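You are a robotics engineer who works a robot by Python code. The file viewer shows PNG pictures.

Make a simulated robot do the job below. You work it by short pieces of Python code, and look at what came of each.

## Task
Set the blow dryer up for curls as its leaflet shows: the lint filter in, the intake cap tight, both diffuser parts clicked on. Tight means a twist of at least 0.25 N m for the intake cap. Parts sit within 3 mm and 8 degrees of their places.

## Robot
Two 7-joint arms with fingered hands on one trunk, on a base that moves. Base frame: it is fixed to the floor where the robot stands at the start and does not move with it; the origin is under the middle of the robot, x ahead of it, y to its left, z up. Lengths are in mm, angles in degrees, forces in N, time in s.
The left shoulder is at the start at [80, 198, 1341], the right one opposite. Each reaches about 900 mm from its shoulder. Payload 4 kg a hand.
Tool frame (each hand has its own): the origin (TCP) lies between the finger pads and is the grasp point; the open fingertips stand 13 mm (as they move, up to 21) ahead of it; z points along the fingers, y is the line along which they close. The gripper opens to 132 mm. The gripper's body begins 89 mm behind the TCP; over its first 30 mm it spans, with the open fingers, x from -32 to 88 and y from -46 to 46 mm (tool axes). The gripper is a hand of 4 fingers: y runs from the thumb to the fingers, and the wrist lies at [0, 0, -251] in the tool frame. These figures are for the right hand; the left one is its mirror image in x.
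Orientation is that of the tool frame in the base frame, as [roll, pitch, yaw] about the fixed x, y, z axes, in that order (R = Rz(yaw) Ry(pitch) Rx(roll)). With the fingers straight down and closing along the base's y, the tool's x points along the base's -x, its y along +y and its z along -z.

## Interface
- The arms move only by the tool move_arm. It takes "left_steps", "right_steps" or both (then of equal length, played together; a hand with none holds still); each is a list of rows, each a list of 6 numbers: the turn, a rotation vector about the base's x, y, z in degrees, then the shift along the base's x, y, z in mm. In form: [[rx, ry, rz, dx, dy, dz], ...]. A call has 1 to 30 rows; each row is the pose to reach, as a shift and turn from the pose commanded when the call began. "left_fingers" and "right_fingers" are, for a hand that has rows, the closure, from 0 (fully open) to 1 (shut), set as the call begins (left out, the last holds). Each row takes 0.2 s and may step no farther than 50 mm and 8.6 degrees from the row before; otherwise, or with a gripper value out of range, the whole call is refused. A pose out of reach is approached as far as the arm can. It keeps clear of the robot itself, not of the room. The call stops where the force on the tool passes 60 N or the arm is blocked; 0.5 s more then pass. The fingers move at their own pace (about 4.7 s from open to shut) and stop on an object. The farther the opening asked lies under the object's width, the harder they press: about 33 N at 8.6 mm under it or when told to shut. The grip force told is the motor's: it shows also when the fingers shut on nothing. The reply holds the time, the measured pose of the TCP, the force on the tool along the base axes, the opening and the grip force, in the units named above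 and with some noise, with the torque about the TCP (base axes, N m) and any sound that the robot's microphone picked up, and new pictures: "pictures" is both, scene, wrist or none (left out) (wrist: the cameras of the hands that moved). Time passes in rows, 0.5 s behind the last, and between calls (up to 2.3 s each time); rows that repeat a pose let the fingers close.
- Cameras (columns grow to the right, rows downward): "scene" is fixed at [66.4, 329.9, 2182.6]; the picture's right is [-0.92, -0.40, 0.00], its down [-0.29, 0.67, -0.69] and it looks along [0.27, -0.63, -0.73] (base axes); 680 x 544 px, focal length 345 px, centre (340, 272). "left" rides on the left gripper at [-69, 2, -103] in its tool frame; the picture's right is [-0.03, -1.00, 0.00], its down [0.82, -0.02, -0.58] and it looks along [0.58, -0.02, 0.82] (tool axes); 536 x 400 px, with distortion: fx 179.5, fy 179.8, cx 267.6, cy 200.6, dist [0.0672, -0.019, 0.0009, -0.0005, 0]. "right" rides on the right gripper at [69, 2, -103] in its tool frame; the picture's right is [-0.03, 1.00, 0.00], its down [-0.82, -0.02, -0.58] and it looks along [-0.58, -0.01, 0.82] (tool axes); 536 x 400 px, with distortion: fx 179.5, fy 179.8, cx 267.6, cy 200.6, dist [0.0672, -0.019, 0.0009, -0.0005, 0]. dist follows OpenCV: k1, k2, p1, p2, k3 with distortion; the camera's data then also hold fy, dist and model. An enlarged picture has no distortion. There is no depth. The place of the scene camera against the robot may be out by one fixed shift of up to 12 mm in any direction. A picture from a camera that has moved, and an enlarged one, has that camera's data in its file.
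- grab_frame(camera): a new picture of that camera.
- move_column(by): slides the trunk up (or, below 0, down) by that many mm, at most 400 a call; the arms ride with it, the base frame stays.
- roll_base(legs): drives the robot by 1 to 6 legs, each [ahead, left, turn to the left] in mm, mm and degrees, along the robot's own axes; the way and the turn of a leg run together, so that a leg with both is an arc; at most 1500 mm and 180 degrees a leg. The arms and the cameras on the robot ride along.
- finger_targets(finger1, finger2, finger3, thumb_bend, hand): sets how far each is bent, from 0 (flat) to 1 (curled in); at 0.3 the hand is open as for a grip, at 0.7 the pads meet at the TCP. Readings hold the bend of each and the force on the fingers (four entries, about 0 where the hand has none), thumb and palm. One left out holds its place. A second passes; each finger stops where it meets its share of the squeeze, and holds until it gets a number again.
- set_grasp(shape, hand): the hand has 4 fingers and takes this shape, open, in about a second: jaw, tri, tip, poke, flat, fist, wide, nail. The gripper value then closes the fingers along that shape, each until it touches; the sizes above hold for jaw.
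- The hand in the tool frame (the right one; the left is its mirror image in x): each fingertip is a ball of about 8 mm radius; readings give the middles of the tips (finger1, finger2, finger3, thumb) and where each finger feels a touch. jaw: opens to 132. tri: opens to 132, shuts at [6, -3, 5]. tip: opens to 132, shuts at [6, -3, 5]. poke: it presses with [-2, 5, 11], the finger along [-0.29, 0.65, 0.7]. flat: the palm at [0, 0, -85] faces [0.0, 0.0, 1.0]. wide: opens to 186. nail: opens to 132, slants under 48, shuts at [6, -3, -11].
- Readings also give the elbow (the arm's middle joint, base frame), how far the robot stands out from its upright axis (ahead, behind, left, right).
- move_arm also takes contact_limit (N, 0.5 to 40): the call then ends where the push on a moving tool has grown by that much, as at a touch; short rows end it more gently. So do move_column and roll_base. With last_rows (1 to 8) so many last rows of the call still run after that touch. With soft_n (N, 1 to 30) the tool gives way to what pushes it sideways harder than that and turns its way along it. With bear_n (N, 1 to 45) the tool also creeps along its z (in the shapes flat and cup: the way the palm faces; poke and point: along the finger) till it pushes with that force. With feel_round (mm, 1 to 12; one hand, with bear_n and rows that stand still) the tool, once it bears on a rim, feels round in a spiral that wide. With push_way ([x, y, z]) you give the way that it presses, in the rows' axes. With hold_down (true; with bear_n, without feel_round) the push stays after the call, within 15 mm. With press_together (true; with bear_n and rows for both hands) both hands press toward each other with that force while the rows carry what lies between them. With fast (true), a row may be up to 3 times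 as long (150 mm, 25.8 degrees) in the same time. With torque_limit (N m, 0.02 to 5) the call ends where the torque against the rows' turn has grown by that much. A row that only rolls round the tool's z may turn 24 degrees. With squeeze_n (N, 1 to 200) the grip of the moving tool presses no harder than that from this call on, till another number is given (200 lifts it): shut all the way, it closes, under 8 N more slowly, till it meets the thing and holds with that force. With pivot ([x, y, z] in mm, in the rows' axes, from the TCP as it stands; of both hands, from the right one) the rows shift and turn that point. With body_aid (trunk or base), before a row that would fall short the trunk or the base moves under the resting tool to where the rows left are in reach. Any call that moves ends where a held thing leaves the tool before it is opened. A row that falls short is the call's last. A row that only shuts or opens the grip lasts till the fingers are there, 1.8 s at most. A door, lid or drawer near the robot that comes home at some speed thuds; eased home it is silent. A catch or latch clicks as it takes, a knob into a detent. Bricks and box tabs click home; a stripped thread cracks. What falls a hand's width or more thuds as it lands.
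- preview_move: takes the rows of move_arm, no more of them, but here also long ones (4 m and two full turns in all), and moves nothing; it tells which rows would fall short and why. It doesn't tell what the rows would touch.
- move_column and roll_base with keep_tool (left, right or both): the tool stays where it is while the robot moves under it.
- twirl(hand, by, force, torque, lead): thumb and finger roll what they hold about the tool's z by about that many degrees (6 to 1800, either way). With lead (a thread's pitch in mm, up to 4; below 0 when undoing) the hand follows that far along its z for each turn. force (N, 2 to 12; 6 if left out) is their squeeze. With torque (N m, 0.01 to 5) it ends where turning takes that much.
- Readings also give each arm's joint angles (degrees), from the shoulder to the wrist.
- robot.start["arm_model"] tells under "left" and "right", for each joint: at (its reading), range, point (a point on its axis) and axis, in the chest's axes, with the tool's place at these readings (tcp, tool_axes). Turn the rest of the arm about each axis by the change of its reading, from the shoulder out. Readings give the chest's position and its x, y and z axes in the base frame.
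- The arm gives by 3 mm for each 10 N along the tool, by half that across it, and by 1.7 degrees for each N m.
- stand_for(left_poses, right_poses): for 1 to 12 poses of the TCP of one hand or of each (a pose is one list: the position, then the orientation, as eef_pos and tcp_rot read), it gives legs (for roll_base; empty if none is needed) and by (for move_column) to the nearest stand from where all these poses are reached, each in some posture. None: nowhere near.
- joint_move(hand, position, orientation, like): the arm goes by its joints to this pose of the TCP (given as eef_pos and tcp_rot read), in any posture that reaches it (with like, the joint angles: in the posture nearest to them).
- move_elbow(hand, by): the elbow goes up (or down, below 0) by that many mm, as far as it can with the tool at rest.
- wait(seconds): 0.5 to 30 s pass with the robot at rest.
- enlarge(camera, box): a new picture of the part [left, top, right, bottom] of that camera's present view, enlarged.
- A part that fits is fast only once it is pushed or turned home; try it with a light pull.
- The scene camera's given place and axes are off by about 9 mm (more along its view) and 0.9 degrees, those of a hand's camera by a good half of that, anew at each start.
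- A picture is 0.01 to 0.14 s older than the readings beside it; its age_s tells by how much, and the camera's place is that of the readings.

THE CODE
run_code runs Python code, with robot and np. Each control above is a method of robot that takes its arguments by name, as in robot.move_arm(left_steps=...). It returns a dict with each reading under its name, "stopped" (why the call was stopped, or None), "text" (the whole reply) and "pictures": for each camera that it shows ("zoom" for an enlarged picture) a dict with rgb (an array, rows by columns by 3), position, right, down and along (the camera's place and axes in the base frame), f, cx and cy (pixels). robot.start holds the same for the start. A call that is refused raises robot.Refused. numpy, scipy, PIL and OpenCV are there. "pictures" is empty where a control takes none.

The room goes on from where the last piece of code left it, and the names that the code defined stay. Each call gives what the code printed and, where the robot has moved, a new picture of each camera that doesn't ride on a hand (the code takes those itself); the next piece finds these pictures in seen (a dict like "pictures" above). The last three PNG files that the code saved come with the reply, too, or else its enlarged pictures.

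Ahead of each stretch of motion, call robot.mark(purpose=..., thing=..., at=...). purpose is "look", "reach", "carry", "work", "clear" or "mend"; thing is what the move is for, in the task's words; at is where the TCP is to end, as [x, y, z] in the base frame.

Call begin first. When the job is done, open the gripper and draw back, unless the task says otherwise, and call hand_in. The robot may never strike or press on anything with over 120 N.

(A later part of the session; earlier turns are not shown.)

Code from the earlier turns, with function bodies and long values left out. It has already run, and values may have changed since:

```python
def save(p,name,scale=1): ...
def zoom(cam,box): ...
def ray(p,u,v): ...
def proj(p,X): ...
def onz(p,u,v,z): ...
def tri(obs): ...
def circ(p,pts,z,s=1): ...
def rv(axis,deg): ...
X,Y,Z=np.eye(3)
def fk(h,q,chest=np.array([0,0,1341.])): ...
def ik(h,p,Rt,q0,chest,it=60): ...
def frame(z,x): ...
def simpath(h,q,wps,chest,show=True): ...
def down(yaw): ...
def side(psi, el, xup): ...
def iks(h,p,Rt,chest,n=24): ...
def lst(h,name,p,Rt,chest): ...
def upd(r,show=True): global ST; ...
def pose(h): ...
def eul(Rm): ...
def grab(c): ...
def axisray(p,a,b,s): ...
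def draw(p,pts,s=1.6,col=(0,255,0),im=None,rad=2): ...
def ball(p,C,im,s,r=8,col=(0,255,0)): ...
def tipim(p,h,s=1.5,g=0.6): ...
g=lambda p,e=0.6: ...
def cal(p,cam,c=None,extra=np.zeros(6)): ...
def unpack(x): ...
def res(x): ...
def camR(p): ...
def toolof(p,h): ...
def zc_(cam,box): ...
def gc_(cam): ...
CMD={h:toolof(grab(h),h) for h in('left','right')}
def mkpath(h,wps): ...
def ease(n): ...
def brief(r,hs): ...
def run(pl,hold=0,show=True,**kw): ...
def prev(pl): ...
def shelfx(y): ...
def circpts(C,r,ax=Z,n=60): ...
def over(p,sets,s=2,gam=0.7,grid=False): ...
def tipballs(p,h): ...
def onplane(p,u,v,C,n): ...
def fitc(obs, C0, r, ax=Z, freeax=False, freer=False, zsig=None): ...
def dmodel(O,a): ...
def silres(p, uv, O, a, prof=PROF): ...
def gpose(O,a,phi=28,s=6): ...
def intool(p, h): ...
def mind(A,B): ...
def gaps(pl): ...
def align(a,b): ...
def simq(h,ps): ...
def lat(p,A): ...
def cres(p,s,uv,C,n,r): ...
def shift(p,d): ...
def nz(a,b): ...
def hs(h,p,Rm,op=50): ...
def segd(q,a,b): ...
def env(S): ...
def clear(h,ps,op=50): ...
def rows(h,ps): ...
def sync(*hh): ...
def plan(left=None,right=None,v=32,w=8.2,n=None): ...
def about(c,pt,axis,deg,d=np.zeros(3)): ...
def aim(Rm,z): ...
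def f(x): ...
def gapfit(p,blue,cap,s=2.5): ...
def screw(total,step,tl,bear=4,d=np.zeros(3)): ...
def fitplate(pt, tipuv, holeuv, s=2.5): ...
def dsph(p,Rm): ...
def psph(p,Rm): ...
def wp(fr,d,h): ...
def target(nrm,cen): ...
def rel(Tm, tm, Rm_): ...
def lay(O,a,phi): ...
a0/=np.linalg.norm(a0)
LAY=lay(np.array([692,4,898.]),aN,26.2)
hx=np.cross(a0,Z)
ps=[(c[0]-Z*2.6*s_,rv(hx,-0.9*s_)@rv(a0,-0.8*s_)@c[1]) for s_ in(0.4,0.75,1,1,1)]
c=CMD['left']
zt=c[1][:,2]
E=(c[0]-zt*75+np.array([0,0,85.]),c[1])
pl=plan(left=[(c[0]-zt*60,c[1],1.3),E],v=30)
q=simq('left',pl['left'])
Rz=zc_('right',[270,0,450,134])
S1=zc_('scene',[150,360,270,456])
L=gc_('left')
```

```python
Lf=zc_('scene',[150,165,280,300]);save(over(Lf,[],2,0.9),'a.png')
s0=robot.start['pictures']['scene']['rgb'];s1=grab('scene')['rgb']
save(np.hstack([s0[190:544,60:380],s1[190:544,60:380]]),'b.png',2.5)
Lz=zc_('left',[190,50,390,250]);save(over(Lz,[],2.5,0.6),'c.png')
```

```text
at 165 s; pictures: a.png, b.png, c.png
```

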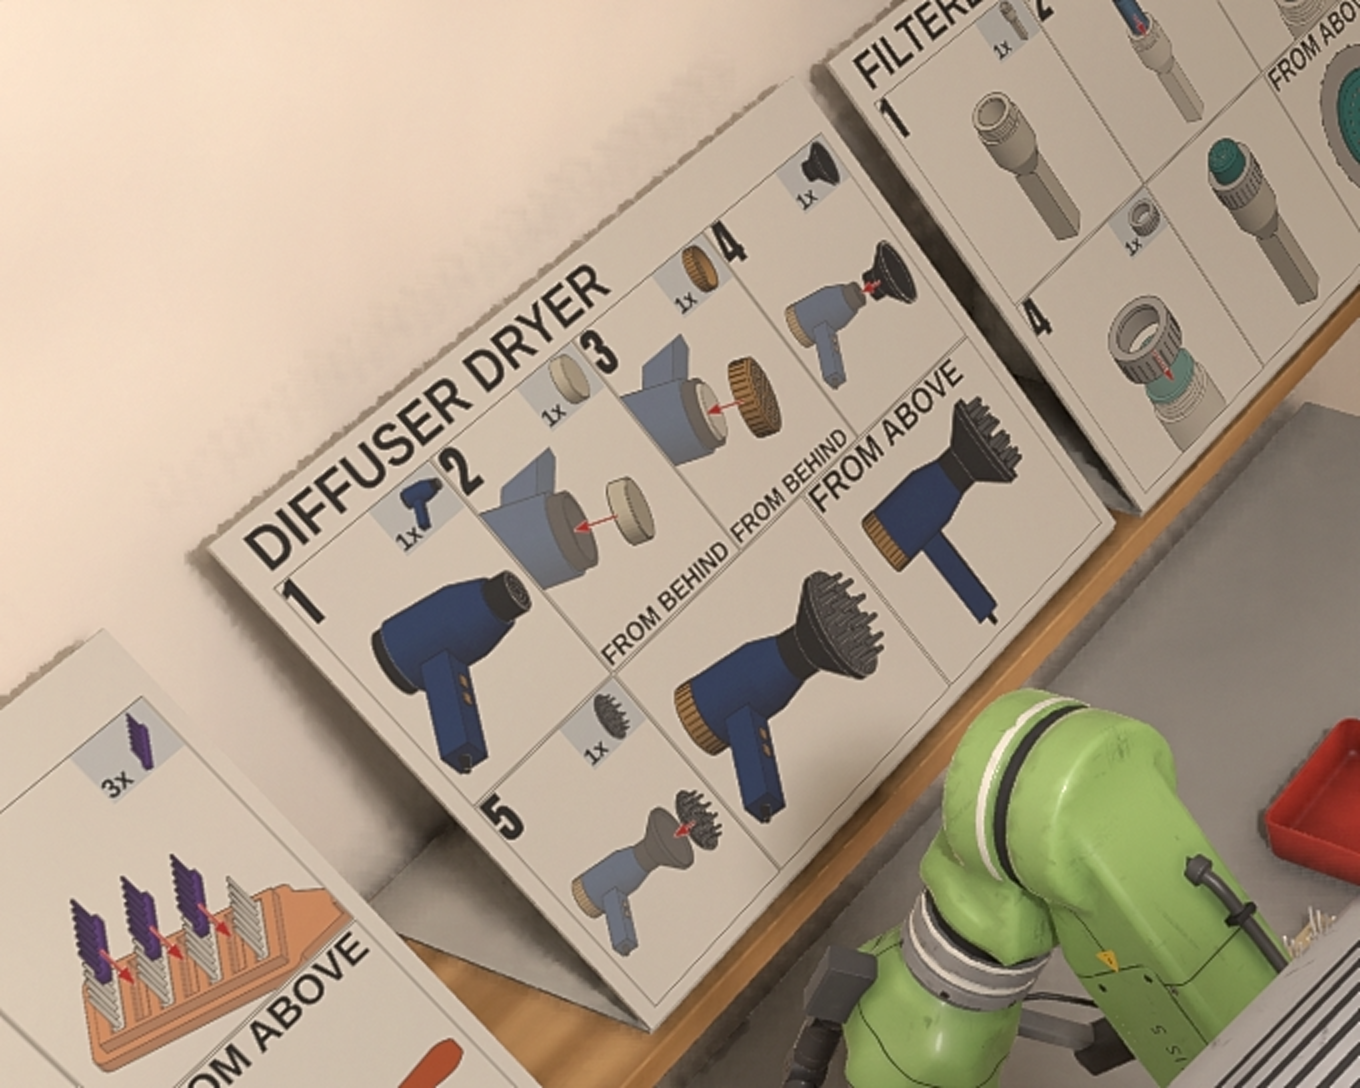

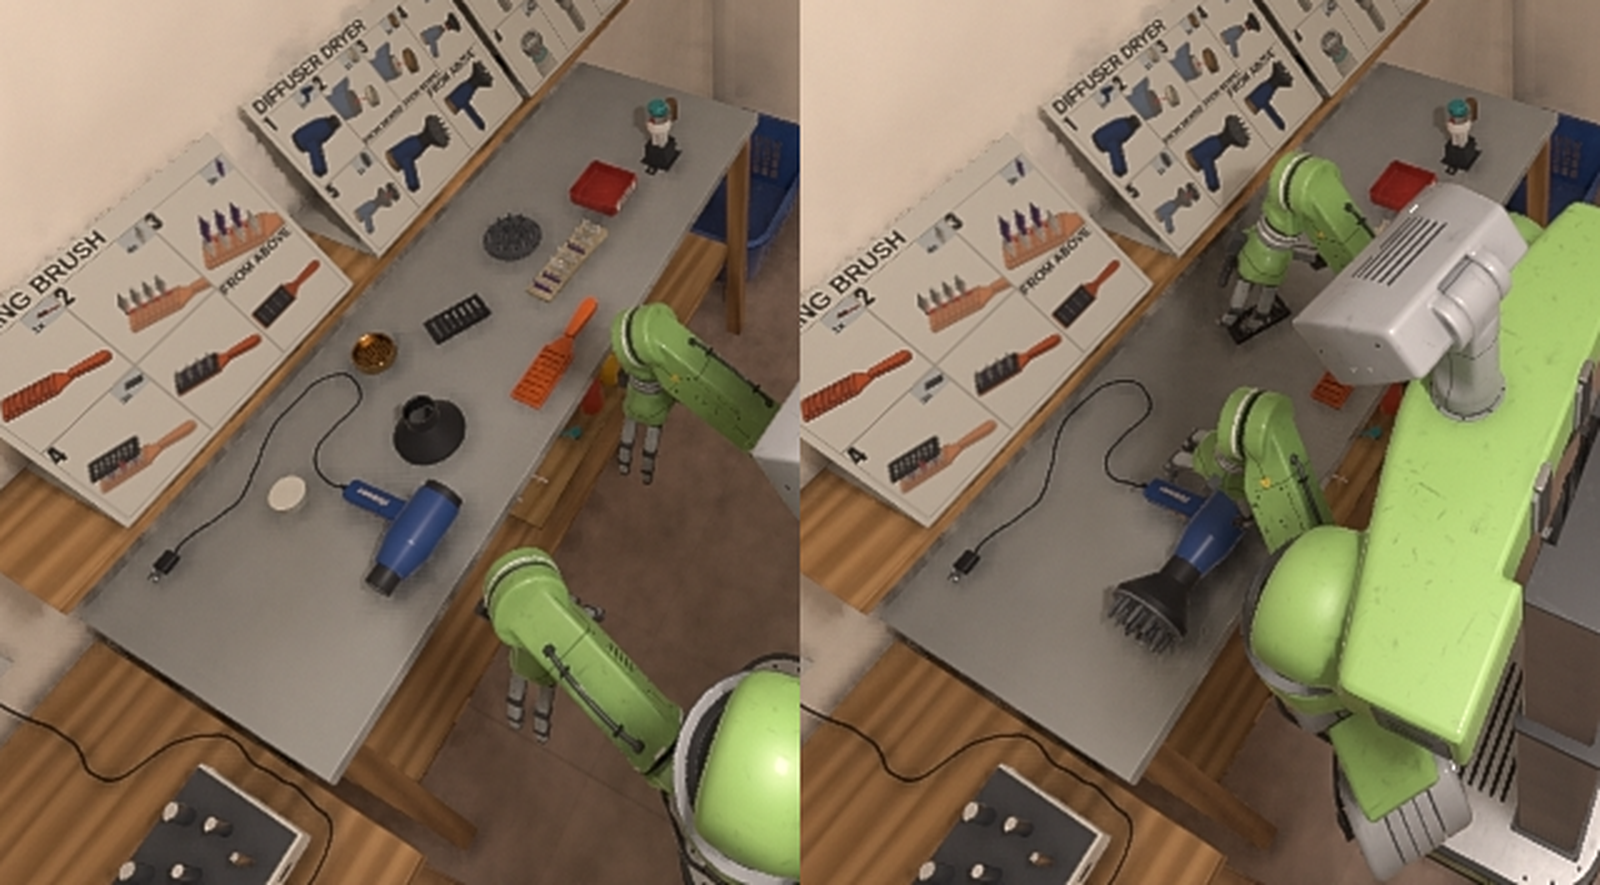

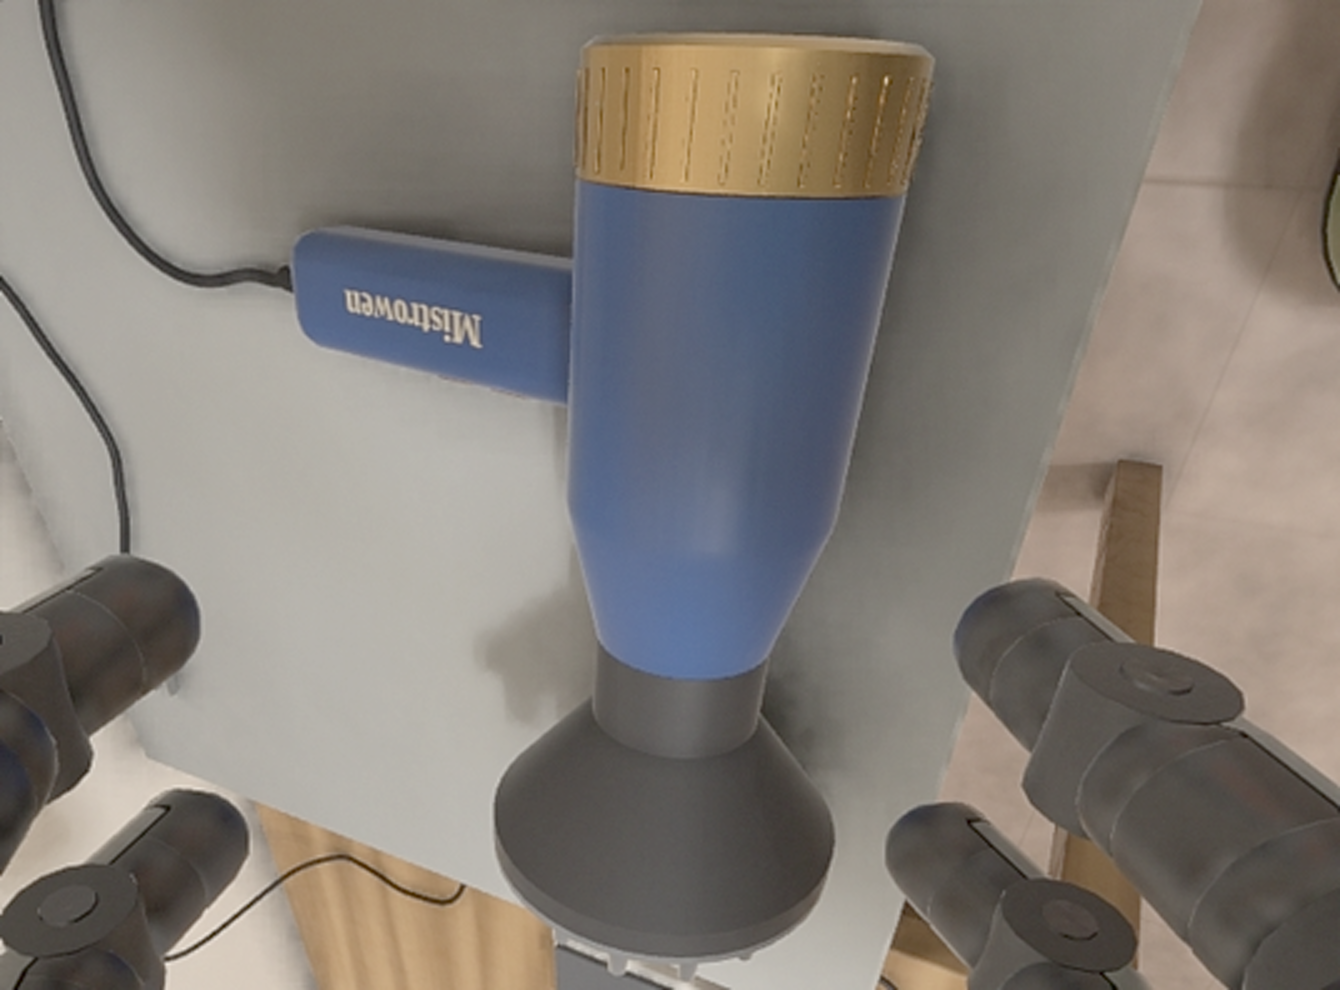

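Request:
hand_in()

```text
Handed in.
```

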